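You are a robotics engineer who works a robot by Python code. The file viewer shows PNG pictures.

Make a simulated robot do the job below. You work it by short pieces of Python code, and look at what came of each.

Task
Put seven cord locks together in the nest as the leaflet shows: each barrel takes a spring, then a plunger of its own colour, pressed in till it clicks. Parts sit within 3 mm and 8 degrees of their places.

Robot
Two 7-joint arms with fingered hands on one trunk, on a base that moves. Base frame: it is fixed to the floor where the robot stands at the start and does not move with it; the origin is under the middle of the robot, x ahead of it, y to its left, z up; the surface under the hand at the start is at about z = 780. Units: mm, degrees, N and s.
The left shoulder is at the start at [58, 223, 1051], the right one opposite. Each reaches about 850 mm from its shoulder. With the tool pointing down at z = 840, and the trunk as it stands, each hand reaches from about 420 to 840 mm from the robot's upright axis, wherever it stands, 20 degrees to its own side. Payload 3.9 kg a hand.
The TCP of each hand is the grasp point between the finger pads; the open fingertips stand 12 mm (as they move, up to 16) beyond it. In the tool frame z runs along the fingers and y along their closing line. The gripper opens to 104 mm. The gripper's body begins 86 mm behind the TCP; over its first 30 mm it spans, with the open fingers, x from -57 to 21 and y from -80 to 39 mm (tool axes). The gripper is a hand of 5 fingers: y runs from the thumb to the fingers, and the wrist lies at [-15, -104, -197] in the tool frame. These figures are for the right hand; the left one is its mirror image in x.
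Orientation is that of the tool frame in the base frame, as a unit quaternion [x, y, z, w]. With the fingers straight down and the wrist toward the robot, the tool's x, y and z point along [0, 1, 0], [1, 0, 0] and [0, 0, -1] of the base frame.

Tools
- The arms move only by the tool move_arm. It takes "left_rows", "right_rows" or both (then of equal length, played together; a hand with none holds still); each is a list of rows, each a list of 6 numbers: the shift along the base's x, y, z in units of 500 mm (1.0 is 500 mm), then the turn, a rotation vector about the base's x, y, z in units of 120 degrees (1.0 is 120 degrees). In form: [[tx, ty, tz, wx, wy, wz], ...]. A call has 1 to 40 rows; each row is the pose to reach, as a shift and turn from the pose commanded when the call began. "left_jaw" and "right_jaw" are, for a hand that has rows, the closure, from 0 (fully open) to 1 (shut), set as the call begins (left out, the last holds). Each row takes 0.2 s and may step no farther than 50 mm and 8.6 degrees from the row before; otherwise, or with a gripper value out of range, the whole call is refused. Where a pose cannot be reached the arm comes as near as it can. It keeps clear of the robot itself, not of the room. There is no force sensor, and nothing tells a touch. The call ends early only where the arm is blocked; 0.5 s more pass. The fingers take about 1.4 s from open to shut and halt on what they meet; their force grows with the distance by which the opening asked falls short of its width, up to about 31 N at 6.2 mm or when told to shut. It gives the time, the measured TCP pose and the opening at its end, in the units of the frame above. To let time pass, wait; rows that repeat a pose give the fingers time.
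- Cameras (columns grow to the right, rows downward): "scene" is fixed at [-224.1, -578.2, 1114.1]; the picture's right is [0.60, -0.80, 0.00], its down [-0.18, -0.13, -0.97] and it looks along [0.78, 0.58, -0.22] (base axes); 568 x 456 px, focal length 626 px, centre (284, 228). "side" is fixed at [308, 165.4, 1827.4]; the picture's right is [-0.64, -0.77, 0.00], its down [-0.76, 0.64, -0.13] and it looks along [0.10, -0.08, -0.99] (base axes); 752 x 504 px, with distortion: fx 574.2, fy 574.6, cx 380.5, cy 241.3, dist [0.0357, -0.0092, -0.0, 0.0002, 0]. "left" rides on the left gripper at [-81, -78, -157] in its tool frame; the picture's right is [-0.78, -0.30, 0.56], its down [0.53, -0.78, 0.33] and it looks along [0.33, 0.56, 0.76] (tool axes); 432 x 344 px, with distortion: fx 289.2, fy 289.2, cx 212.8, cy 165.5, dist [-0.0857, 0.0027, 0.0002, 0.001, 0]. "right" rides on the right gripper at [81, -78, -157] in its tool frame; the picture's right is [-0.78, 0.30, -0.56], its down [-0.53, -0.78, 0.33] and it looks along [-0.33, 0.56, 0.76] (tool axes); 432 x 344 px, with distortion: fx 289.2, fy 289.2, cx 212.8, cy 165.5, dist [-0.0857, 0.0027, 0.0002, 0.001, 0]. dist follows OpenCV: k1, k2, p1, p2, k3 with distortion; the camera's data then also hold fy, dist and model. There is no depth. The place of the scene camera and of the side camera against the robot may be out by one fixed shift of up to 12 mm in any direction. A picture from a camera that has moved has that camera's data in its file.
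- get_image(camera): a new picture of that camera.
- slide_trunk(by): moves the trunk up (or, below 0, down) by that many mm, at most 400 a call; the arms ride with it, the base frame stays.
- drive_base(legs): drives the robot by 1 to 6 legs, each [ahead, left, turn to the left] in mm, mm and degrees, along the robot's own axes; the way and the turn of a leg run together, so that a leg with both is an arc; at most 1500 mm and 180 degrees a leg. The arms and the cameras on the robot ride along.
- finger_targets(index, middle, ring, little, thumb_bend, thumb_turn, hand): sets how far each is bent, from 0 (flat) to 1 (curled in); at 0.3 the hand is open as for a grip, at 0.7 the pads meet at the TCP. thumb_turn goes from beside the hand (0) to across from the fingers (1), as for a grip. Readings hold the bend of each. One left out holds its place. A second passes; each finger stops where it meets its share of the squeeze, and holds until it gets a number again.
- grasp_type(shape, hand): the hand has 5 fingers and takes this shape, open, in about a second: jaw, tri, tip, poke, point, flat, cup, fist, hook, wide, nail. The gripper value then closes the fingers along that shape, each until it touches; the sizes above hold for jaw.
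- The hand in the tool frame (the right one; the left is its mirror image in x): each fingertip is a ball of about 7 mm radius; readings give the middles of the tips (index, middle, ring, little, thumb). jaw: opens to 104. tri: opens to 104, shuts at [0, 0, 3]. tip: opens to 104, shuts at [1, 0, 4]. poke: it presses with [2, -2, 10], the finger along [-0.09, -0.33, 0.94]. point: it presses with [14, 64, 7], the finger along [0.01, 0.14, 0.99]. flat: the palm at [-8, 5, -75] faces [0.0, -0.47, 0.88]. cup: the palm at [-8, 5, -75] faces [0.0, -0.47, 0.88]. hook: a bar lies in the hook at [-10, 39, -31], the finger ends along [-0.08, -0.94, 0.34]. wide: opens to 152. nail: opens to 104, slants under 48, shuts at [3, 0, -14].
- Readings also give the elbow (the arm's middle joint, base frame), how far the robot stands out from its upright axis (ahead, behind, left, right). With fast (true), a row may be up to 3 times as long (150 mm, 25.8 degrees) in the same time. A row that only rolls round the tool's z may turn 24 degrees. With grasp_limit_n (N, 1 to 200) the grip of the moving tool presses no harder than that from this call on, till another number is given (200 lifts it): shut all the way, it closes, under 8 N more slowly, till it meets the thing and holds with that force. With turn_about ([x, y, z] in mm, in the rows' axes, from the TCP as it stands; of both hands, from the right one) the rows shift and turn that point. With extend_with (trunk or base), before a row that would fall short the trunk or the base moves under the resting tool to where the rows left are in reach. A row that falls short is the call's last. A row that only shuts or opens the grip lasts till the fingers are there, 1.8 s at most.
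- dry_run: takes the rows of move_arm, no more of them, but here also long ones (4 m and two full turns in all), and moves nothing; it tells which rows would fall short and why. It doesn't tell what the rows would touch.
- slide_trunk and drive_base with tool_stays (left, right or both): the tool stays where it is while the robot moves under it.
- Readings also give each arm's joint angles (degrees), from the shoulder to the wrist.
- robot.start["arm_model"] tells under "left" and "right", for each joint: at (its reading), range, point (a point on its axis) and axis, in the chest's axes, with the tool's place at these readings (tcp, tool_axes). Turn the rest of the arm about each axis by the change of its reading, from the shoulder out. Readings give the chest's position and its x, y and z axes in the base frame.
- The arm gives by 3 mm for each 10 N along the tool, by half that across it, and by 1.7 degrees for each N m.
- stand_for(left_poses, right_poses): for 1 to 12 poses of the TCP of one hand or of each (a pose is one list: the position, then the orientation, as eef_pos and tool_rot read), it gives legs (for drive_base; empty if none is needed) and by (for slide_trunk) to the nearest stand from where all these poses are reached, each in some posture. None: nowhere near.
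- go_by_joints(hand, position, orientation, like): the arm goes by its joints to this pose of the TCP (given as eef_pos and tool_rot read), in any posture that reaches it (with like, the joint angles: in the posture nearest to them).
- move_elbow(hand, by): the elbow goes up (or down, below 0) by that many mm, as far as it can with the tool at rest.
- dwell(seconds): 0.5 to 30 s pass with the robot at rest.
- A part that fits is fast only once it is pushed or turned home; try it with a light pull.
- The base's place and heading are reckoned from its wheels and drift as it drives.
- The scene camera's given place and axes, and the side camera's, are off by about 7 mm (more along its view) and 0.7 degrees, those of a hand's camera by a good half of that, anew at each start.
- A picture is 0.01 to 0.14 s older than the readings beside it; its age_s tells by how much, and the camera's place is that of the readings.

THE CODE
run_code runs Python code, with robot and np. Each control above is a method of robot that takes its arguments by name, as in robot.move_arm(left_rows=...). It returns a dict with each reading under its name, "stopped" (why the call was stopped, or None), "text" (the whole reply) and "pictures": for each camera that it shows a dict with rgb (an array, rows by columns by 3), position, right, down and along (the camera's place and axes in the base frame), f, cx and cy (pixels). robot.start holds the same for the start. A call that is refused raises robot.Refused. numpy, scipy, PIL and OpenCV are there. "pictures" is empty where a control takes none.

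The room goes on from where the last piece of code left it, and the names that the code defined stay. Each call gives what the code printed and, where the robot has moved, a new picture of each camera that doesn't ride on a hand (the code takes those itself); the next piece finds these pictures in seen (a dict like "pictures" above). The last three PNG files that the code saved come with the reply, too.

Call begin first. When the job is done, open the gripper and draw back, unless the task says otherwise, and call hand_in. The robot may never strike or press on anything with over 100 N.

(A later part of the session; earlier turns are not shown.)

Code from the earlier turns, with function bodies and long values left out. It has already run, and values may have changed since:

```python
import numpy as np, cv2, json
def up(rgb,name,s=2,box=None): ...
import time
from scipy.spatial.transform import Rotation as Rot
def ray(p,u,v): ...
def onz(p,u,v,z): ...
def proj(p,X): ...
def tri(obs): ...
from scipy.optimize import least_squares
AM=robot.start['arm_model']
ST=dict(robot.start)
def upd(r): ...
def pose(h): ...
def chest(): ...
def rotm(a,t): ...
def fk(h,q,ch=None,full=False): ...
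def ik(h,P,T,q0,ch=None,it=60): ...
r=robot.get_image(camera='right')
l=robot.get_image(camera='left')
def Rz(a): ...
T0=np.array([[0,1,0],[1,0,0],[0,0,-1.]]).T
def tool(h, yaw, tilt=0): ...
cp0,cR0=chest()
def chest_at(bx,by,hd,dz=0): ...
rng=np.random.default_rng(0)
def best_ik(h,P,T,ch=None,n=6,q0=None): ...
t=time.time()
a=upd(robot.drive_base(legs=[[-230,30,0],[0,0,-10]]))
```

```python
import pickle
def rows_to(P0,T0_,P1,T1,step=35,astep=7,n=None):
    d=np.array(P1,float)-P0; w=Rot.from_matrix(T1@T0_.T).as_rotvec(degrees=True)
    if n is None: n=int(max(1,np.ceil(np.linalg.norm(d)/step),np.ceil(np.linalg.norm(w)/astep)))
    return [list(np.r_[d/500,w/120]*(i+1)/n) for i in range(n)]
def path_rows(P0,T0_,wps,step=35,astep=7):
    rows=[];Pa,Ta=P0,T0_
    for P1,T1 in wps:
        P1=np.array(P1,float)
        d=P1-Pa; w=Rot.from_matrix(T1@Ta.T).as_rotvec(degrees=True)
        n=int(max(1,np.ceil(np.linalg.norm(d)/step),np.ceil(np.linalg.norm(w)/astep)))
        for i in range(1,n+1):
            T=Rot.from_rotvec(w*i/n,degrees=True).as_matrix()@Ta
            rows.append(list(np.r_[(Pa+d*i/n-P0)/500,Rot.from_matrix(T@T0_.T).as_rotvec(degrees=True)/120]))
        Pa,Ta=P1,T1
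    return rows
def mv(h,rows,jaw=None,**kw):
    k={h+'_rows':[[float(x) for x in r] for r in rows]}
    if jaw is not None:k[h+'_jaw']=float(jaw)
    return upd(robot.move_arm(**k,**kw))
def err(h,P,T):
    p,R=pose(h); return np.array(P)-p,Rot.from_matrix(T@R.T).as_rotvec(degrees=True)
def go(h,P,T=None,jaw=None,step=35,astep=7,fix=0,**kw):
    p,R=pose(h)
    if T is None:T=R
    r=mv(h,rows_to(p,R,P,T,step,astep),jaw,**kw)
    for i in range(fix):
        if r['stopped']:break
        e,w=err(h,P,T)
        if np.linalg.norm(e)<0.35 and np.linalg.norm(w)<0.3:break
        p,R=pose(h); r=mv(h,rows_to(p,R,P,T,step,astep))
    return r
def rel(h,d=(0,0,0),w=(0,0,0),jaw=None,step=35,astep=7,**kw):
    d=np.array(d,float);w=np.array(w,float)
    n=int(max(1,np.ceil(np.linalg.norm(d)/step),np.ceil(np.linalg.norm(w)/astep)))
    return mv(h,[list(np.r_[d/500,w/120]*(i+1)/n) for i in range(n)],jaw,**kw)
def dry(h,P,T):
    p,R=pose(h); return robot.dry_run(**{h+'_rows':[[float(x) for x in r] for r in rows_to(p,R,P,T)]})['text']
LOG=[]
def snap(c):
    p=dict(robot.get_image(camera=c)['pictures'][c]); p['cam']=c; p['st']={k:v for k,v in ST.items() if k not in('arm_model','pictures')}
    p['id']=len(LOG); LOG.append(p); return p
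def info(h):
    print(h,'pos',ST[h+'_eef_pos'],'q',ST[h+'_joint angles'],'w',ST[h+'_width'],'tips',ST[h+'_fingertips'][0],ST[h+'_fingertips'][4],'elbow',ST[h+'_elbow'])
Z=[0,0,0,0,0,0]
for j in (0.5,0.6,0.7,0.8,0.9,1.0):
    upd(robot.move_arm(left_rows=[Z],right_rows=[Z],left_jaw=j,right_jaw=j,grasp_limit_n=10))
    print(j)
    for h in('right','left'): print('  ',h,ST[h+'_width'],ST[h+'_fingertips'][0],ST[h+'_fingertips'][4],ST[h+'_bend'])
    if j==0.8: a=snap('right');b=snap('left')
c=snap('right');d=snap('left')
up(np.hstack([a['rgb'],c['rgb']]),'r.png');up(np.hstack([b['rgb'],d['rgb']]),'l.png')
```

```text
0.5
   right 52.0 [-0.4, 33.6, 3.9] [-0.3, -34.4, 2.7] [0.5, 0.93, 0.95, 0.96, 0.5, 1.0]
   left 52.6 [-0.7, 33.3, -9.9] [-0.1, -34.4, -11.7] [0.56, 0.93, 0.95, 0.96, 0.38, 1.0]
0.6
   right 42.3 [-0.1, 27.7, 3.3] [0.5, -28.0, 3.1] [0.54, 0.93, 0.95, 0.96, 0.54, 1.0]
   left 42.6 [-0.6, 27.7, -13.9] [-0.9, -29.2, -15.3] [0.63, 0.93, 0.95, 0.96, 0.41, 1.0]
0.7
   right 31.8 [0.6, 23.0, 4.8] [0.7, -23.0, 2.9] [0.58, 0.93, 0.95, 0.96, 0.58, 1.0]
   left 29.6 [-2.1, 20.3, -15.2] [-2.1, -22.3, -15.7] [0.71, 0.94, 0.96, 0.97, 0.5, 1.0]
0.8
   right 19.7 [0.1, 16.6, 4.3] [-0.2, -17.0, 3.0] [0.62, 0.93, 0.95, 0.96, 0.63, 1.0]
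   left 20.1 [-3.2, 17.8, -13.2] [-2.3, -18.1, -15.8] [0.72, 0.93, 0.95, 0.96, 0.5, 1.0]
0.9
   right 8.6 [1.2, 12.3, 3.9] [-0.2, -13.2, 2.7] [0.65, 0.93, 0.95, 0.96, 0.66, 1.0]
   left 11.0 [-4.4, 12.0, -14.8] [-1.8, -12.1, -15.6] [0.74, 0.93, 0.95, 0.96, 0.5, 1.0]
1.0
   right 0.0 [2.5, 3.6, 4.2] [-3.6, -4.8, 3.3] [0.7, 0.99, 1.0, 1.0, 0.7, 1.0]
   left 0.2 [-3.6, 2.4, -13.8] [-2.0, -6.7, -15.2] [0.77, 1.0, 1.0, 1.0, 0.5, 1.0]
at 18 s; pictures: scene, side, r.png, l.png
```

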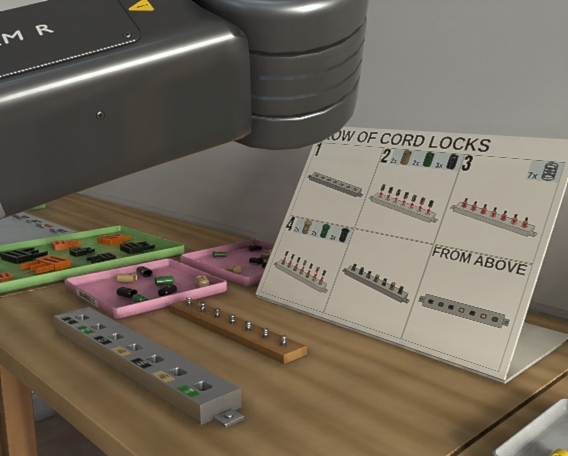

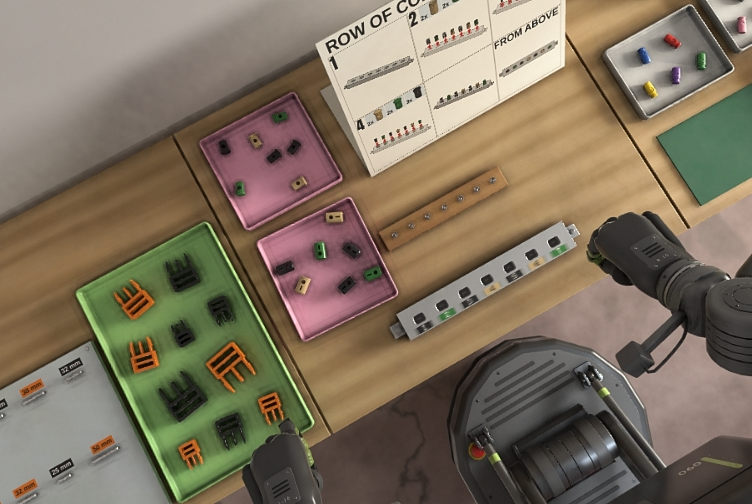

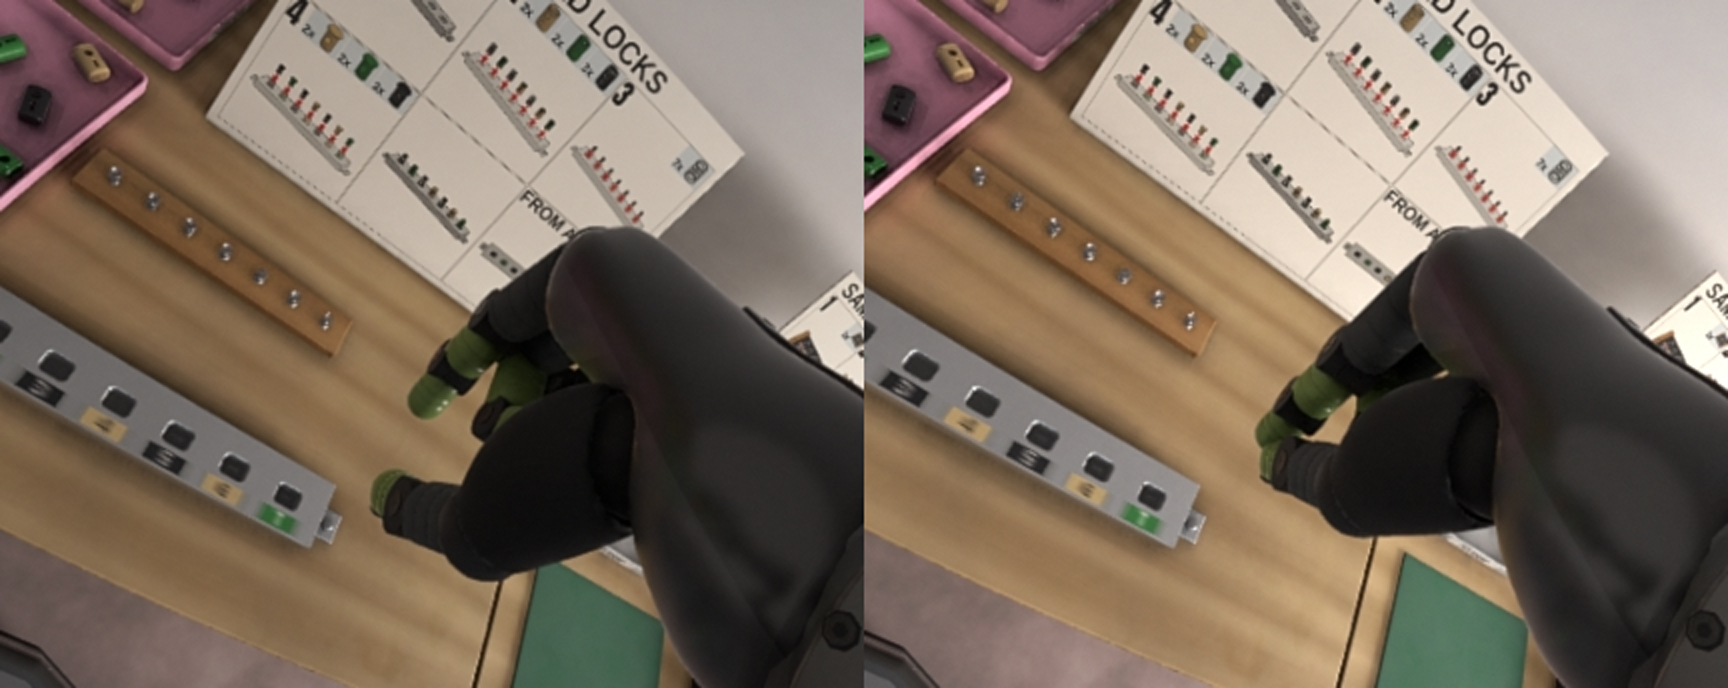

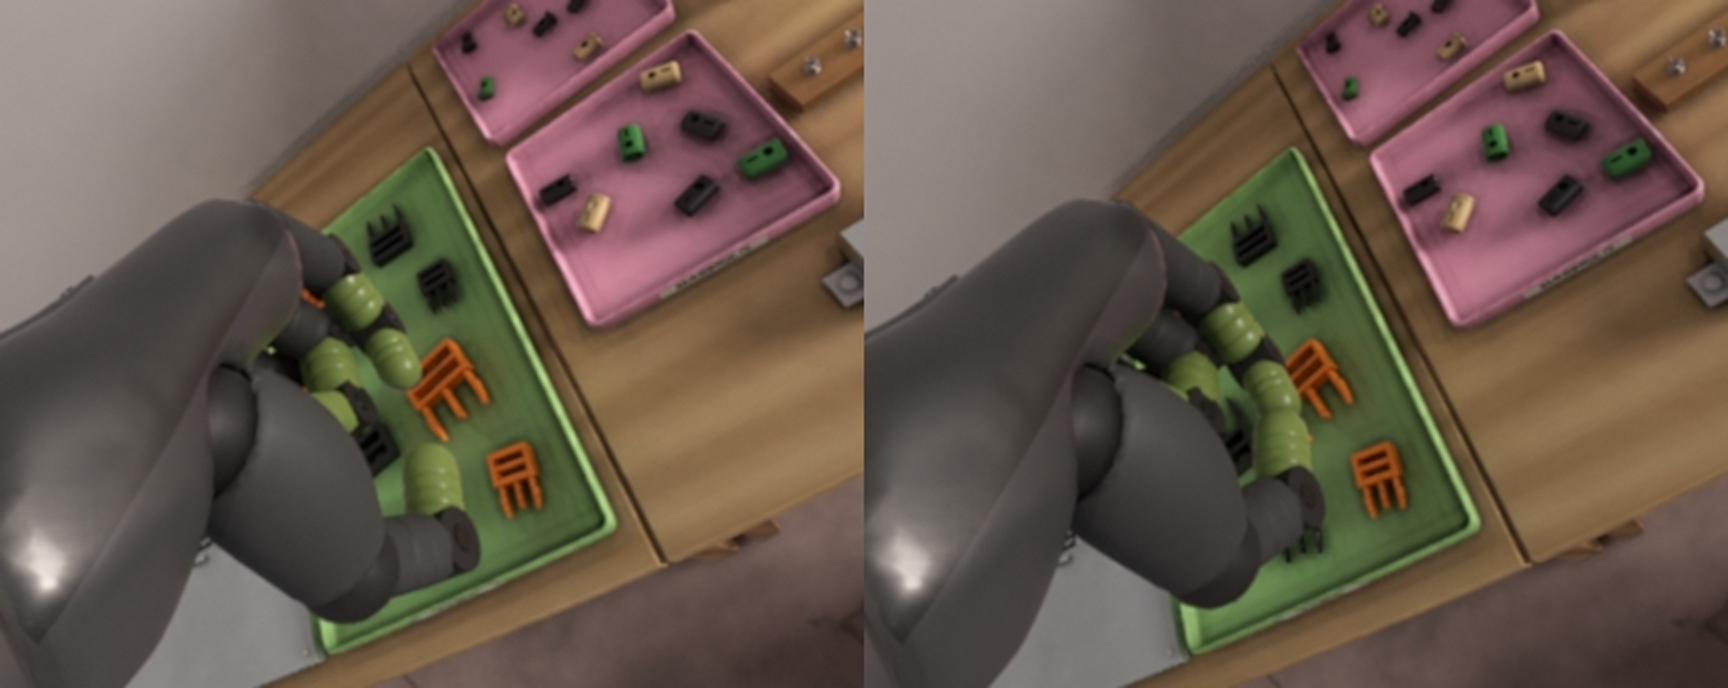

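```python
upd(robot.move_arm(left_rows=[Z],right_rows=[Z],left_jaw=0.65,right_jaw=0.65))
upd(robot.grasp_type(shape='tip',hand='left'))
upd(robot.move_arm(left_rows=[Z],left_jaw=0.65))
def gj(h,P,T,like=None):
    k={} if like is None else dict(like=[float(x) for x in like])
    return upd(robot.go_by_joints(hand=h,position=[float(x) for x in P],orientation=[float(x) for x in Rot.from_matrix(T).as_quat()],**k))
P=np.array([280,-130,960.]);T=tool('right',45,10)
o=best_ik('right',P,T,None,12)
for x in o: print(np.round(x[0]),np.round(x[1]),np.round(x[2][3]))
o=[x for x in o if x[1][5]<0]
a=gj('right',P,T,o[0][1]); info('right'); print(err('right',P,T)); print(ST['chest position'])
a=snap('right'); up(a['rgb'],'r.png')
```

```text
40.0 [109.  38. -83. 104.  84. -66.  11.] [  14. -428. 1100.]
11.0 [  74.   17.  -32.  104.   55. -104.   -3.] [  56. -336.  929.]
3.0 [-49. 144.  68. 104.  97. -47.  11.] [  -9. -414. 1188.]
3.0 [ 108.   38.  -82.  104.  -97.   67. -169.] [  15. -428. 1096.]
1.0 [ 100.   36.  -71.  104. -102.   74. -171.] [  25. -423. 1058.]
0.0 [  70.   12.  -26.  104. -132.  109.  172.] [  60. -306.  910.]
right pos [279.6, -129.7, 959.9] q [106.5, 38.3, -80.2, 103.9, 82.4, -67.9, 10.6] w 34.0 tips [-0.1, 24.8, 3.8] [-0.3, -26.5, 3.6] elbow [13.7, -425.9, 1088.6]
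(array([ 0.4, -0.3,  0.1]), array([-0.  , -0.18,  0.11]))
[-216.0, 29.1, 1058.6]
at 30 s; pictures: scene, side, r.png
```

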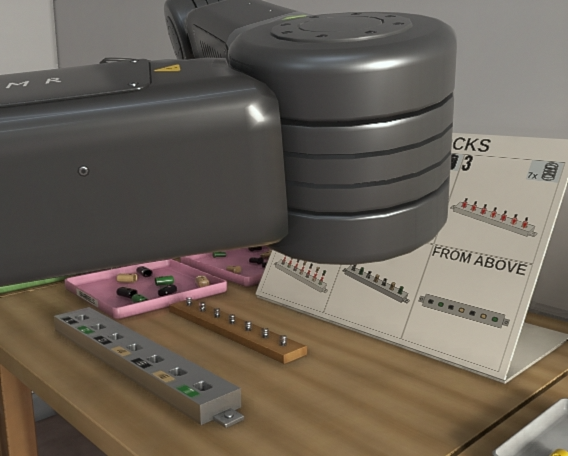

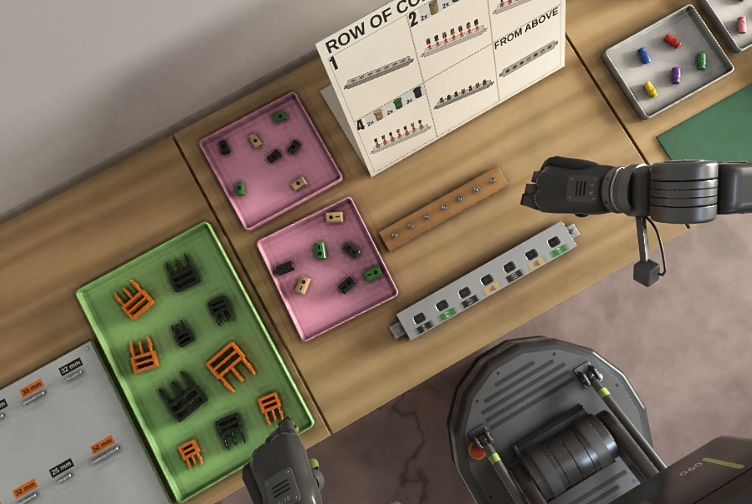

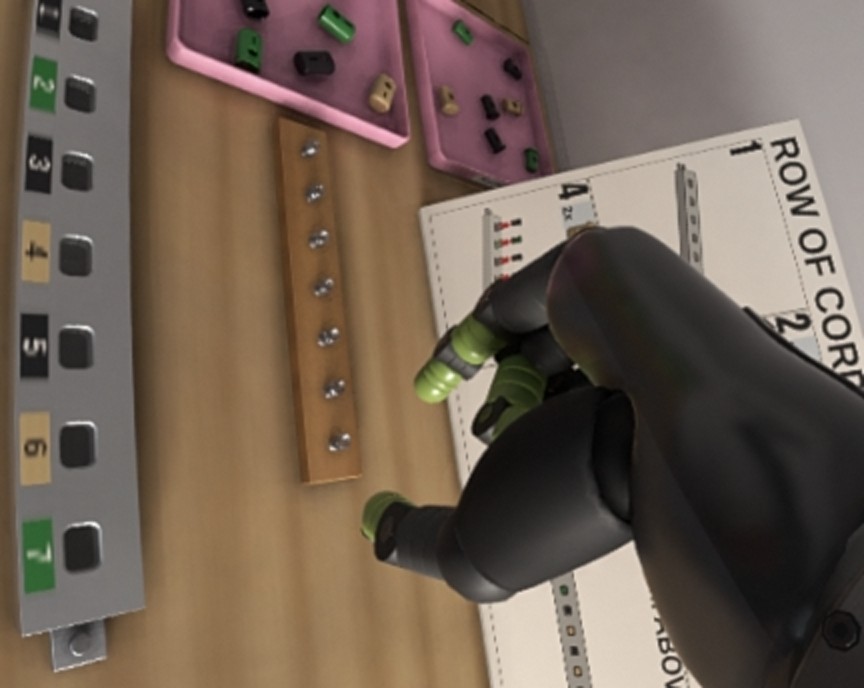

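```python
CAM={}
for h in('right','left'):
    p=[x for x in LOG if x['cam']==h][0]
    P_,R_=np.array(p['st'][h+'_eef_pos']),Rot.from_quat(p['st'][h+'_tool_rot']).as_matrix()
    CAM[h]=(R_.T@(p['position']-P_),R_.T@np.array([p['right'],p['down'],p['along']]).T)
    print(h,CAM[h])
def view_pose(h,X,T,px,dist):
    c,C=CAM[h]; v=np.array([(px[0]-212.8)/289.2,(px[1]-165.5)/289.2,1]);v/=np.linalg.norm(v)
    return np.array(X,float)-T@(c+C@v*dist)
def safe(h,P,T,zmin=850):
    s=1 if h=='right' else -1
    pts=np.array([[0,0,11],[81*s,-78,-157],[-58*s,30,-40],[-15*s,-104,-197]])@T.T+P
    return pts[0,2]>zmin and pts[1,2]>zmin+30 and pts[2,2]>zmin and pts[3,2]>zmin+60
plan=[]
for yaw,tilt,X,px,d in[(45,10,(235,-22,808),(110,170),290),(80,0,(235,-22,808),(130,170),300),(80,25,(235,-22,808),(130,170),250),(80,45,(235,-22,808),(100,150),250),(50,45,(235,-22,808),(90,170),250),(20,25,(235,-22,808),(130,150),270),(-10,10,(235,-22,808),(130,150),300),(-10,-20,(235,-22,808),(150,150),300),(35,-25,(235,-22,808),(180,120),300),(70,-20,(235,-22,808),(200,110),300)]:
    T=tool('right',yaw,tilt);P=view_pose('right',X,T,px,d)
    o=best_ik('right',P,T,q0=ST['right_joint angles'])
    print(yaw,tilt,P,safe('right',P,T),np.round(o[0][0]) if o else None, np.round(o[0][1]) if o else None)
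    plan.append((P,T))
```

```text
right (array([  82.74,  -78.4 , -156.83]), array([[-0.78, -0.53, -0.33],
       [ 0.3 , -0.78,  0.56],
       [-0.56,  0.33,  0.76]]))
left (array([ -81.67,  -79.58, -157.67]), array([[-0.78,  0.54,  0.33],
       [-0.3 , -0.78,  0.56],
       [ 0.56,  0.33,  0.76]]))
45 10 [237.64 -83.01 924.29] True 30.0 [104.  35. -83. 114.  74. -68.  25.]
80 0 [272.94 -83.32 918.23] True 42.0 [ 97.  29. -75.  85. 107. -73. -34.]
80 25 [250.15 -56.93 890.3 ] True 32.0 [ 96.  35. -82. 112.  76. -55. -18.]
80 45 [239.87 -57.   913.17] True 17.0 [ 98.  38. -86. 127.  48. -55.  -4.]
50 45 [226.77 -38.17 916.69] True 18.0 [112.  18. -98. 126.  41. -84.  39.]
20 25 [191.67 -61.94 903.86] True 20.0 [ 119.   17. -101.  124.   61.  -88.   71.]
-10 10 [160.   -49.25 919.91] True 22.0 [ 128.   13. -102.  122.   78.  -90.  105.]
-10 -20 [145.97 -80.37 883.93] True 4.0 [ 98.  42. -85. 140.  52. -82. 107.]
35 -25 [ 179.15 -136.2   857.28] False 29.0 [ 84.  55. -75. 115.  97. -54.  18.]
70 -20 [ 231.86 -153.96  852.05] False 38.0 [ 87.  38. -73.  84. 115. -77. -32.]
at 30 s; pictures: none, as the robot has not moved
```

```python
views_r=[]
for i,(P,T) in enumerate(plan):
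    if i>=7:P=P+[15,0,30]
    r=go('right',P,T); e=err('right',P,T)
    print(i,e,ST['right_joint angles'],ST['chest position'])
    if r['stopped']:break
    views_r.append(snap('right'))
def sheet(ps,name,cols=3,s=1):
    ims=[p['rgb'] if isinstance(p,dict) else p for p in ps]
    while len(ims)%cols: ims.append(np.zeros_like(ims[0]))
    up(np.vstack([np.hstack(ims[i:i+cols]) for i in range(0,len(ims),cols)]),name,s)
sheet(views_r,'a.png',4)
```

```text
0 (array([ 0.04,  0.49, -1.81]), array([0.08, 0.03, 0.1 ])) [104.3, 35.8, -82.2, 114.5, 73.8, -68.1, 24.6] [-216.3, 29.5, 1058.7]
1 (array([0.54, 0.28, 1.53]), array([ 0.  ,  0.  , -0.24])) [97.4, 29.2, -75.3, 86.0, 107.8, -72.4, -34.8] [-215.5, 29.4, 1057.7]
2 (array([-0.45, -1.23,  2.1 ]), array([ 0.06,  0.16, -0.12])) [96.2, 35.3, -81.9, 112.6, 75.9, -55.0, -17.6] [-215.9, 29.5, 1058.2]
3 (array([ 0.07,  1.3 , -2.13]), array([-0.4 , -0.23, -0.09])) [94.7, 39.0, -82.1, 127.3, 49.1, -55.9, -6.5] [-216.1, 29.4, 1058.2]
4 (array([ 1.17, -1.07,  1.09]), array([ 0.05, -0.14,  0.45])) [96.2, 18.4, -83.7, 126.4, 34.7, -94.7, 27.0] [-214.3, 30.9, 1056.6]
5 (array([-0.93,  0.76, -0.84]), array([ 0.2 ,  0.08, -0.11])) [100.1, 18.3, -82.8, 124.3, 51.0, -104.9, 59.5] [-215.0, 29.6, 1057.6]
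6 (array([-1.3 ,  0.35,  0.31]), array([ 0.18, -0.04,  0.02])) [114.8, 14.7, -88.7, 122.5, 71.4, -105.6, 100.6] [-213.0, 30.0, 1053.3]
7 (array([ 2.17, -0.77,  0.23]), array([0.08, 0.37, 0.04])) [104.8, 41.5, -85.1, 137.3, 58.7, -80.4, 105.7] [-215.6, 28.6, 1057.5]
8 (array([-3.15,  1.8 , -0.82]), array([ 0.05, -0.28, -0.25])) [93.7, 54.0, -80.6, 111.1, 103.4, -54.4, 16.1] [-215.2, 28.7, 1055.6]
9 (array([ 0.96, -1.56,  0.95]), array([-0.24,  0.14,  0.41])) [92.2, 37.3, -76.1, 80.8, 119.3, -78.1, -31.8] [-215.4, 29.0, 1055.9]
at 44 s; pictures: scene, side, a.png
```

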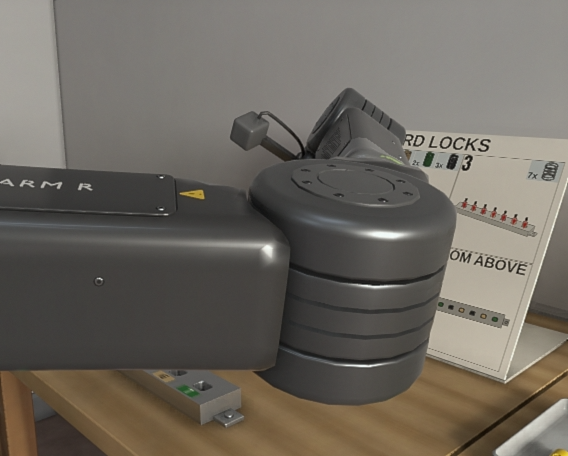

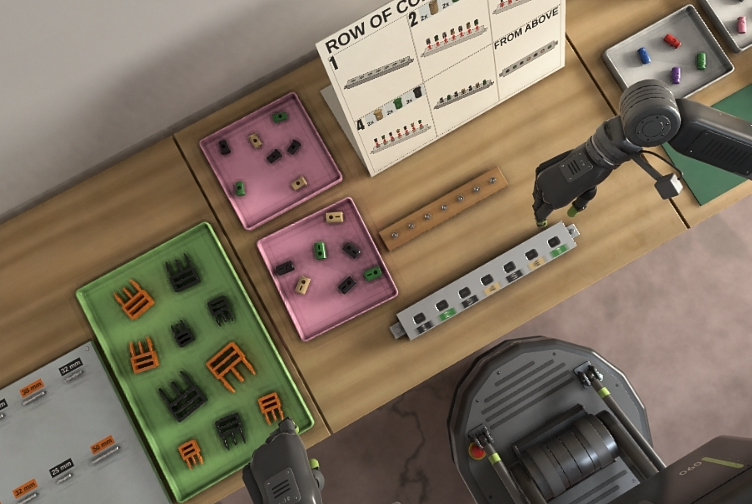

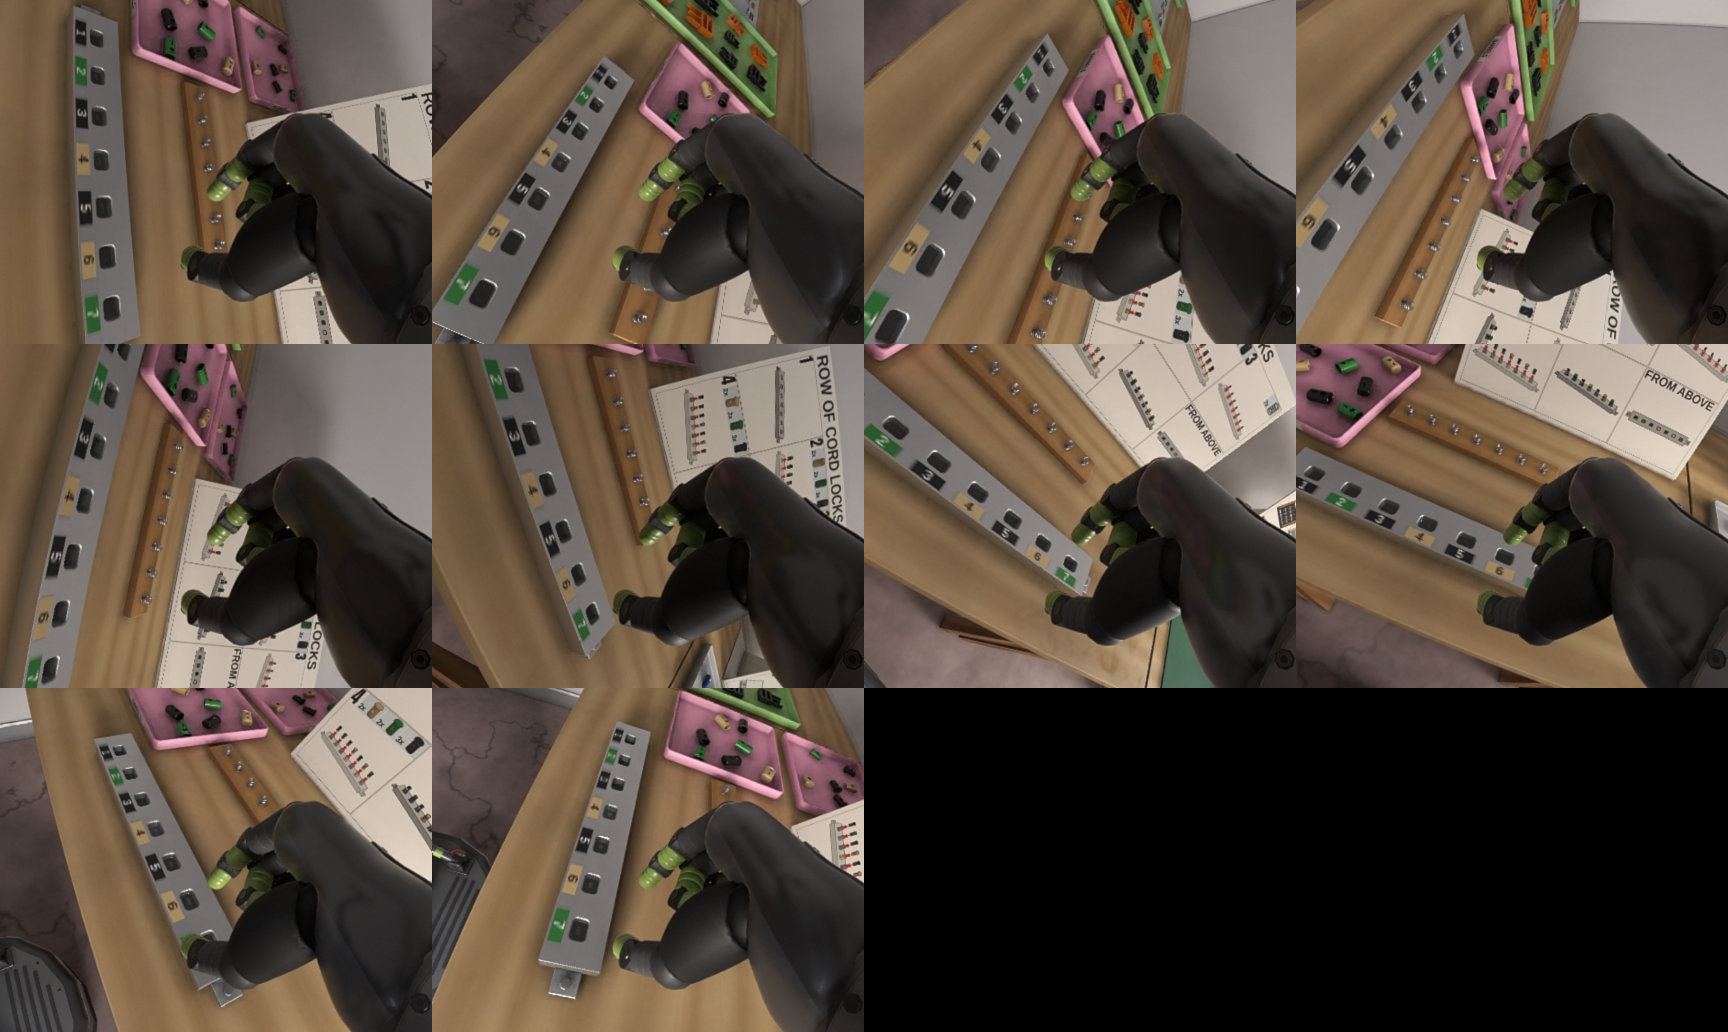

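```python
def ortho(p,O,ex,ey,xr,yr,res=0.25,interp=cv2.INTER_CUBIC):
    xs=np.arange(xr[0],xr[1],res);ys=np.arange(yr[1],yr[0],-res)
    X,Y=np.meshgrid(xs,ys)
    Pw=np.array(O)+X[...,None]*np.array(ex)+Y[...,None]*np.array(ey)
    uv=pj(p,Pw.reshape(-1,3)).reshape(X.shape+(2,)).astype(np.float32)
    return cv2.remap(p['rgb'],uv[...,0],uv[...,1],interp)
def pj(p,X):
    X=np.atleast_2d(np.array(X,float))-p['position']
    z=X@p['along'];x=X@p['right']/z;y=X@p['down']/z
    d=p.get('dist',np.zeros(5));r2=x*x+y*y;k=1+d[0]*r2+d[1]*r2*r2
    xd=x*k+2*d[2]*x*y+d[3]*(r2+2*x*x);yd=y*k+d[2]*(r2+2*y*y)+2*d[3]*x*y
    uv=np.stack([p['f']*xd+p['cx'],p.get('fy',p['f'])*yd+p['cy']],1)
    uv[(z<=0)|(r2>2.5)]=-1000
    return uv
U=np.array([-0.179,-0.984,0]);W=np.array([0.984,-0.179,0])
ims=[ortho(p,[235,-22,808],U,W,(-200,200),(-40,40),0.5) for p in views_r]
sheet(ims,'a.png',2)
```

```text
at 44 s; pictures: a.png
```

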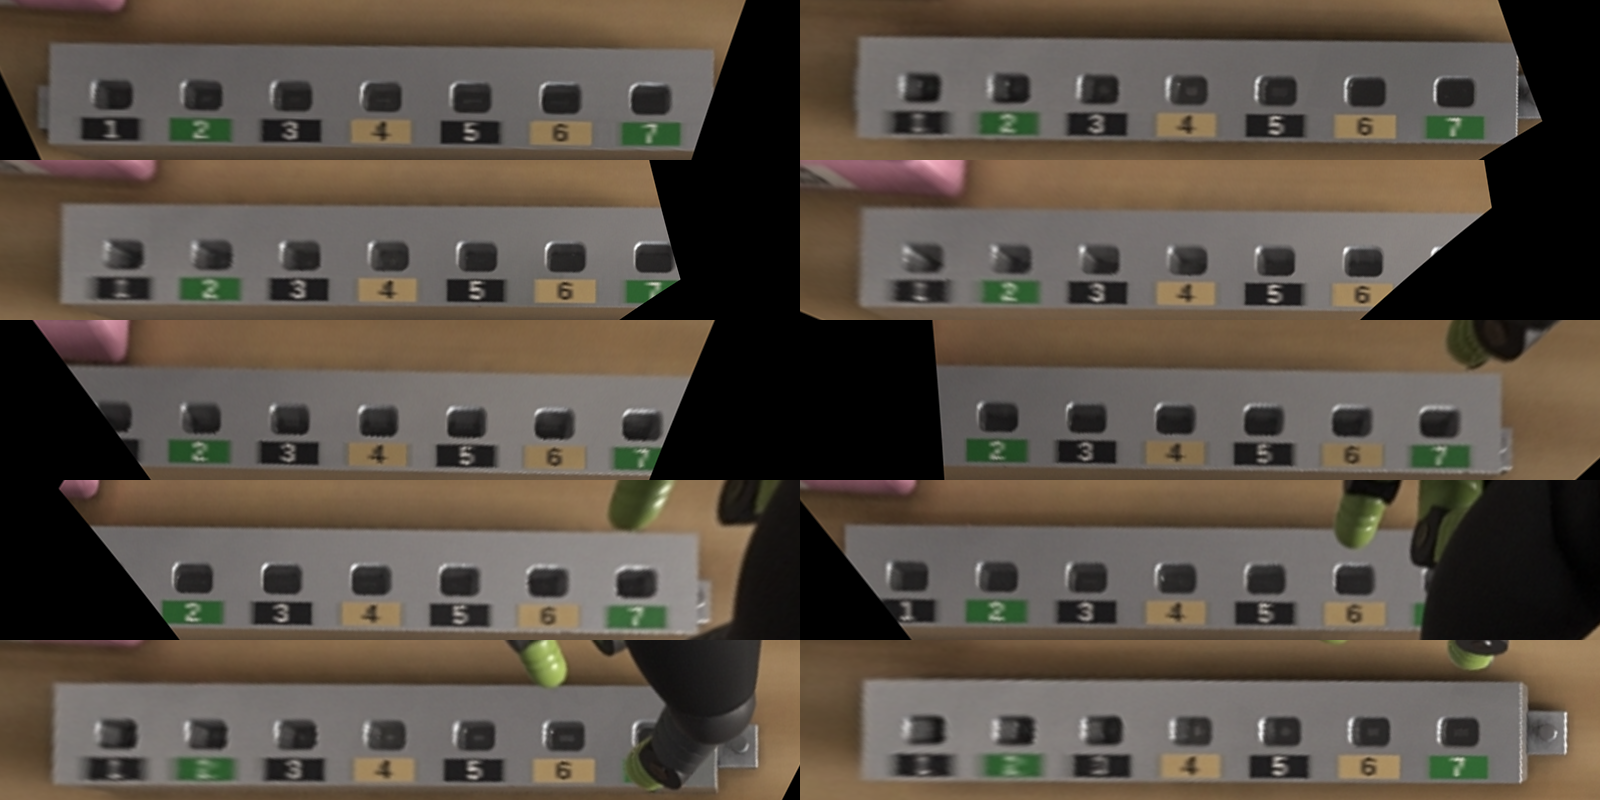

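```python
from scipy.ndimage import gaussian_filter1d, map_coordinates
ref=ortho(views_r[0],[235,-22,808],U,W,(-200,200),(-40,40),0.5).astype(np.float32)
TM=[ref[int(round(129+0.85*i))-16:int(round(129+0.85*i))+16,110+90*i-38+ (1 if i else 0):110+90*i+38+(1 if i else 0)] for i in range(7)]
def edge1d(prof,c,half,sign_pol=None):
    # prof: n x 3 ; subpixel place of strongest colour step near index c
    g=np.linalg.norm(gaussian_filter1d(prof,1.5,axis=0,order=1),axis=1)
    a,b=int(c-half),int(c+half)+1
    k=a+np.argmax(g[a:b]); 
    l=k;r=k
    while l>max(0,a-4) and g[l-1]>0.5*g[k]:l-=1
    while r<min(len(g)-1,b+4) and g[r+1]>0.5*g[k]:r+=1
    w=g[l:r+1]-0.5*g[k]
    return (np.arange(l,r+1)*w).sum()/w.sum(),g[k]
def find_labels(p,O,U_,W_,lab,search=10,thr=0.8):
    out={}
    for i in range(7):
        c=np.array(O)+U_*lab[i][0]+W_*lab[i][1]
        cs=pj(p,[c+U_*a+W_*b for a in(-20,20) for b in(-9,9)])
        if cs.min()<1 or cs[:,0].max()>p['rgb'].shape[1]-2 or cs[:,1].max()>p['rgb'].shape[0]-2: continue
        im=ortho(p,c,U_,W_,(-19-search,19+search),(-8-search,8+search),0.5).astype(np.float32)
        m=cv2.matchTemplate(im,TM[i],cv2.TM_CCOEFF_NORMED);_,s,_,(x,y)=cv2.minMaxLoc(m)
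        if s<thr: continue
        c=c+U_*(x*0.5-search)+W_*(search-y*0.5)
        for it in range(2):
            im=ortho(p,c,U_,W_,(-22,22),(-12,12),0.25).astype(np.float32)
            row=im[48-14:48+14].mean(0)
            l,_=edge1d(row,88-60,9);r_,_=edge1d(row,88+60,9)
            col=np.concatenate([im[:,88-52:88-26],im[:,88+26:88+52]],1).mean(1)
            t,_=edge1d(col,48-23,6)
            c=c+U_*((l+r_)/2-88)*0.25+W_*((48-t)*0.25-5.75)
        out[i]=(pj(p,c)[0],s,(r_-l)*0.25)
    return out
lab0=[(-143+45*i,-23.5-0.4*i) for i in range(7)]
for p in views_r:
    p['lab']=find_labels(p,[235,-22,808],U,W,lab0,thr=0.75)
    print({k:(round(v[1],2),round(v[2],1)) for k,v in p['lab'].items()})
def corr(p,x):
    # x: camera-frame shift (mm), rotation (deg)
    C=np.array([p['right'],p['down'],p['along']]).T
    u,_,vt=np.linalg.svd(C);C=u@vt
    q=dict(p);q['position']=p['position']+C@x[:3];C2=C@Rot.from_rotvec(x[3:6],degrees=True).as_matrix()
    q['right'],q['down'],q['along']=C2.T; return q
def nestframe(n):
    R=Rz(n[3])@rotm([1,0,0],n[5])@rotm([0,1,0],n[6]); return np.array(n[:3]),R@np.array([0,-1.,0]),R@np.array([1.,0,0])
def resid(x,views):
    O,U_,W_=nestframe(x[6:13]);out=[]
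    for p in views:
        q=corr(p,x[:6])
        for i,v in p['lab'].items(): out+=list(pj(q,O+U_*x[10]*(i-3))[0]-v[0])
    return np.r_[out,x[:3]/10,x[3:6]/1,x[11]*10,x[12]]
s=least_squares(resid,np.r_[np.zeros(6),212,-10,808,-11,45,0,0],args=(views_r,),loss='soft_l1',f_scale=0.5)
print(s.x,np.sqrt(np.mean(s.fun**2)));print(np.sqrt(np.diag(np.linalg.inv(s.jac.T@s.jac)))*0.5)
k=0
for p in views_r:
    n=len(p['lab']);print(s.fun[k:k+2*n].reshape(-1,2).T.round(1).tolist());k+=2*n
```

```text
{0: (1.0, np.float64(28.6)), 1: (1.0, np.float64(30.7)), 2: (0.99, np.float64(29.4)), 3: (0.99, np.float64(29.4)), 4: (1.0, np.float64(29.4)), 5: (1.0, np.float64(30.6))}
{0: (0.94, np.float64(27.1)), 1: (0.95, np.float64(29.1)), 2: (0.99, np.float64(29.4)), 3: (0.98, np.float64(29.2)), 4: (0.98, np.float64(28.9)), 5: (0.95, np.float64(30.5))}
{0: (0.95, np.float64(26.3)), 1: (0.97, np.float64(30.2)), 2: (0.99, np.float64(29.0)), 3: (0.98, np.float64(28.7)), 4: (0.98, np.float64(28.4)), 5: (0.97, np.float64(30.4))}
{0: (0.94, np.float64(26.8)), 1: (0.95, np.float64(27.6)), 2: (0.97, np.float64(29.0)), 3: (0.98, np.float64(28.8)), 4: (0.98, np.float64(28.7))}
{1: (0.98, np.float64(30.7)), 2: (0.98, np.float64(29.1)), 3: (0.88, np.float64(28.5)), 4: (0.97, np.float64(29.4)), 5: (0.81, np.float64(31.5))}
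{1: (0.98, np.float64(30.5)), 2: (0.97, np.float64(28.8)), 3: (0.9, np.float64(28.6)), 4: (0.97, np.float64(29.5)), 5: (0.84, np.float64(31.1)), 6: (0.96, np.float64(29.0))}
{2: (0.99, np.float64(29.2)), 3: (0.93, np.float64(28.6)), 4: (0.97, np.float64(29.5)), 5: (0.85, np.float64(30.9)), 6: (0.96, np.float64(29.4))}
{1: (0.98, np.float64(30.4)), 2: (0.98, np.float64(29.1)), 3: (0.98, np.float64(29.2)), 4: (0.98, np.float64(29.3)), 5: (0.96, np.float64(30.1))}
{0: (0.95, np.float64(28.0)), 1: (0.91, np.float64(28.4)), 2: (0.98, np.float64(29.3)), 3: (0.98, np.float64(29.7)), 4: (0.99, np.float64(29.3)), 5: (0.96, np.float64(30.5))}
{0: (0.95, np.float64(27.4)), 1: (0.9, np.float64(28.2)), 2: (0.91, np.float64(27.8)), 3: (0.97, np.float64(29.0)), 4: (0.99, np.float64(29.2)), 5: (0.97, np.float64(30.4)), 6: (0.95, np.float64(29.0))}
[ -2.73  -0.7   -2.72   0.15   0.94  -0.38 215.85  -6.05 801.98 -10.56  46.16   0.     0.  ] 0.49934525831205007
[1.23 0.77 0.95 0.16 0.21 0.16 0.19 0.25 0.44 0.19 0.18 0.05 0.5 ]
[[0.2, 0.2, 0.5, 0.2, 0.5, 0.3], [0.5, 0.4, -0.1, -0.2, 0.1, -0.6]]
[[-0.2, -0.3, -0.3, -0.3, -0.2, 0.0], [-0.9, -0.8, -0.4, -0.5, -0.0, -0.4]]
[[0.3, 0.2, 0.6, 0.6, 0.9, 1.2], [-0.1, 0.1, -0.3, -0.7, -0.5, -1.5]]
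[[-0.2, 0.2, 0.0, -0.1, 0.1], [0.8, 0.1, 0.8, 0.6, 1.2]]
[[-1.0, -0.7, -0.8, -0.6, -0.7], [-0.0, -0.2, 0.1, 0.2, 0.5]]
[[-0.5, -0.7, -0.7, -0.5, -0.7, -0.7], [0.2, -0.1, 0.6, 0.8, 0.8, 0.8]]
[[0.8, 0.7, 0.7, 0.3, 0.3], [-0.7, -0.2, -0.3, -0.2, -0.2]]
[[-0.4, -0.4, -0.0, 0.5, 0.0], [-0.7, -0.7, -0.2, -0.2, -0.1]]
[[-0.4, -0.5, -0.1, -0.2, 0.2, -0.2], [-0.2, -0.1, 0.4, 0.6, 0.9, 0.5]]
[[0.2, 0.1, 0.3, 0.0, 0.3, 0.3, 0.7], [0.3, 0.1, 0.1, 0.1, 0.5, -0.1, -0.3]]
at 44 s; pictures: none, as the robot has not moved
```

```python
XC={'right':s.x[:6].copy(),'left':np.zeros(6)}; NEST=s.x[6:13].copy()
def dwell(t=0.5): return upd(robot.dwell(seconds=t))
P=np.array([200,-330,950.]);T=tool('right',45,10)
go('right',P,T);print(err('right',P,T),ST['chest position'])
for i in range(3):
    dwell(); print(err('right',P,T),ST['chest position'])
plan=[]
for yaw,tilt,X,px,d in[(-10,0,(235,0,802),(290,150),330),(-45,10,(235,0,802),(310,170),290),(-100,0,(235,0,802),(300,170),300),(-100,25,(235,0,802),(300,170),250),(-100,45,(235,0,802),(330,150),250),(-70,45,(235,0,802),(340,170),250),(-40,25,(235,0,802),(300,150),270),(-10,-15,(235,0,802),(280,150),340),(-55,-25,(235,0,802),(250,120),340),(-90,-20,(235,0,802),(230,110),340)]:
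    T=tool('left',yaw,tilt);P=view_pose('left',X,T,px,d)
    o=best_ik('left',P,T,q0=ST['left_joint angles'])
    print(yaw,tilt,P,safe('left',P,T),np.round(o[0][0]) if o else None, np.round(o[0][1]) if o else None)
    plan.append((P,T))
```

```text
(array([ 1.9, -2.5, -0.7]), array([-0.02, -0.31, -0.25])) [-215.7, 28.2, 1057.2]
(array([ 2.2, -2.5, -0.8]), array([ 0.08, -0.35, -0.24])) [-216.0, 28.1, 1057.2]
(array([ 2.2, -2.5, -0.8]), array([-0.23, -0.23, -0.41])) [-216.0, 28.1, 1057.2]
(array([ 2.2, -2.6, -0.8]), array([-0.23, -0.23, -0.41])) [-216.0, 28.1, 1057.2]
-10 0 [159.47  64.23 928.32] True 4.0 [117.  40. -89. 140.  72. -94.  99.]
-45 10 [233.19  58.38 915.05] True 17.0 [ 88.  43. -64. 127.  61. -89.  39.]
-100 0 [293.39  41.47 912.61] True 27.0 [ 82.  33. -53.  88.  98. -88. -39.]
-100 25 [262.21  24.87 885.19] True 28.0 [ 67.  38. -45. 116.  73. -77. -35.]
-100 45 [252.22  28.39 908.17] True 13.0 [ 61.  42. -44. 131.  55. -70. -34.]
-70 45 [234.83  15.98 911.57] True 9.0 [ 86.  33. -74. 135.  33. -92.  16.]
-40 25 [211.08  51.85 898.94] True 11.0 [105.  34. -88. 133.  53. -96.  58.]
-10 -15 [153.74  88.02 918.1 ] True None None
-55 -25 [217.08 150.65 881.46] True 31.0 [ 50.  56. -25. 113.  97. -81.   6.]
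-90 -20 [282.83 149.56 875.86] True 20.0 [ 77.  45. -53.  81. 111. -95. -37.]
at 47 s; pictures: scene, side
```

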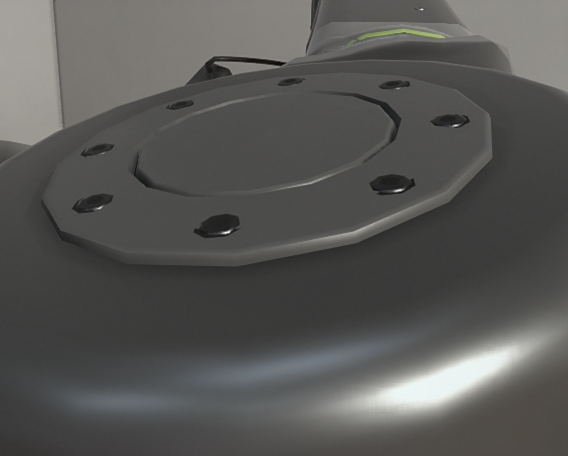

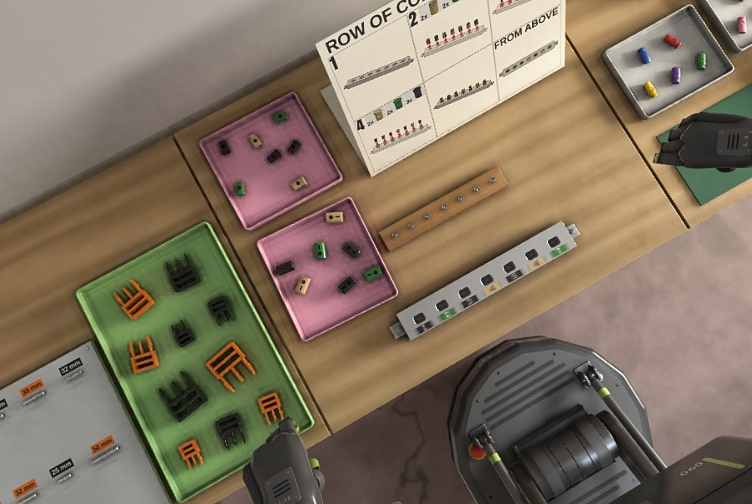

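```python
info('right')
P=np.array([300,-280,960.]);T=tool('right',45,10)
go('right',P,T);print(err('right',P,T));info('right')
views_l=[]
for i,(P,T) in enumerate(plan):
    if i in(0,7):P=P+[40,0,0]
    r=go('left',P,T); dwell(); e=err('left',P,T)
    print(i,e,ST['left_joint angles'],ST['chest position'])
    if r['stopped']:break
    views_l.append(snap('left'))
sheet(views_l,'a.png',4)
```

```text
right pos [197.8, -327.4, 950.8] q [99.5, 71.4, -71.8, 110.7, 98.1, -69.1, -18.2] w 34.0 tips [-0.1, 24.8, 3.8] [-0.3, -26.5, 3.6] elbow [-148.8, -517.9, 1057.9]
(array([1.7, 1.7, 0.2]), array([ 0.46, -0.25,  0.14]))
right pos [298.3, -281.7, 959.8] q [103.6, 52.1, -76.6, 93.2, 93.2, -68.7, -16.1] w 34.0 tips [-0.1, 24.8, 3.8] [-0.3, -26.5, 3.6] elbow [-45.5, -478.9, 1068.6]
0 (array([-2.43,  1.53, -2.88]), array([-0.01, -0.16, -0.02])) [101.6, 39.6, -74.6, 132.4, 65.0, -101.4, 86.7] [-215.1, 27.1, 1058.2]
1 (array([ 3.39, -1.12,  2.85]), array([-0.09,  0.02,  0.  ])) [99.3, 45.9, -77.0, 128.3, 64.5, -81.0, 44.3] [-215.1, 27.1, 1057.4]
2 (array([-0.11,  0.07,  0.61]), array([ 0.23, -0.02, -0.13])) [93.0, 38.4, -69.4, 89.0, 108.4, -77.5, -40.4] [-214.5, 27.0, 1057.3]
3 (array([-2.19,  1.47, -0.01]), array([-0.2 , -0.4 ,  0.31])) [88.6, 46.9, -72.8, 116.0, 82.1, -58.3, -30.2] [-215.0, 27.5, 1057.4]
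4 (array([-0.78, -2.61,  0.07]), array([ 0.31,  0.33, -0.19])) [84.8, 53.1, -72.0, 132.1, 55.5, -53.0, -20.2] [-215.2, 27.7, 1057.4]
5 (array([ 0.63,  0.58, -0.23]), array([-0.09, -0.01, -0.23])) [87.2, 32.7, -75.1, 135.8, 33.2, -93.2, 17.2] [-215.3, 27.1, 1058.0]
6 (array([0.48, 0.45, 0.24]), array([0.02, 0.2 , 0.37])) [90.6, 32.2, -73.7, 133.7, 47.0, -106.2, 49.4] [-215.1, 27.9, 1058.7]
7 (array([ 1.24,  0.12, -1.  ]), array([ 0.17, -0.15,  0.17])) [81.3, 52.8, -55.8, 139.4, 62.5, -91.5, 82.3] [-215.6, 27.7, 1057.5]
8 (array([-0.92, -0.95, -0.64]), array([ 0.32, -0.11, -0.35])) [65.9, 66.5, -48.1, 113.7, 106.2, -67.6, 3.2] [-215.5, 28.1, 1057.5]
9 (array([-0.07, -0.74, -0.64]), array([-0.32,  0.19,  0.17])) [77.5, 45.1, -52.7, 82.3, 110.4, -94.5, -36.5] [-214.4, 27.2, 1057.0]
at 72 s; pictures: scene, side, a.png
```

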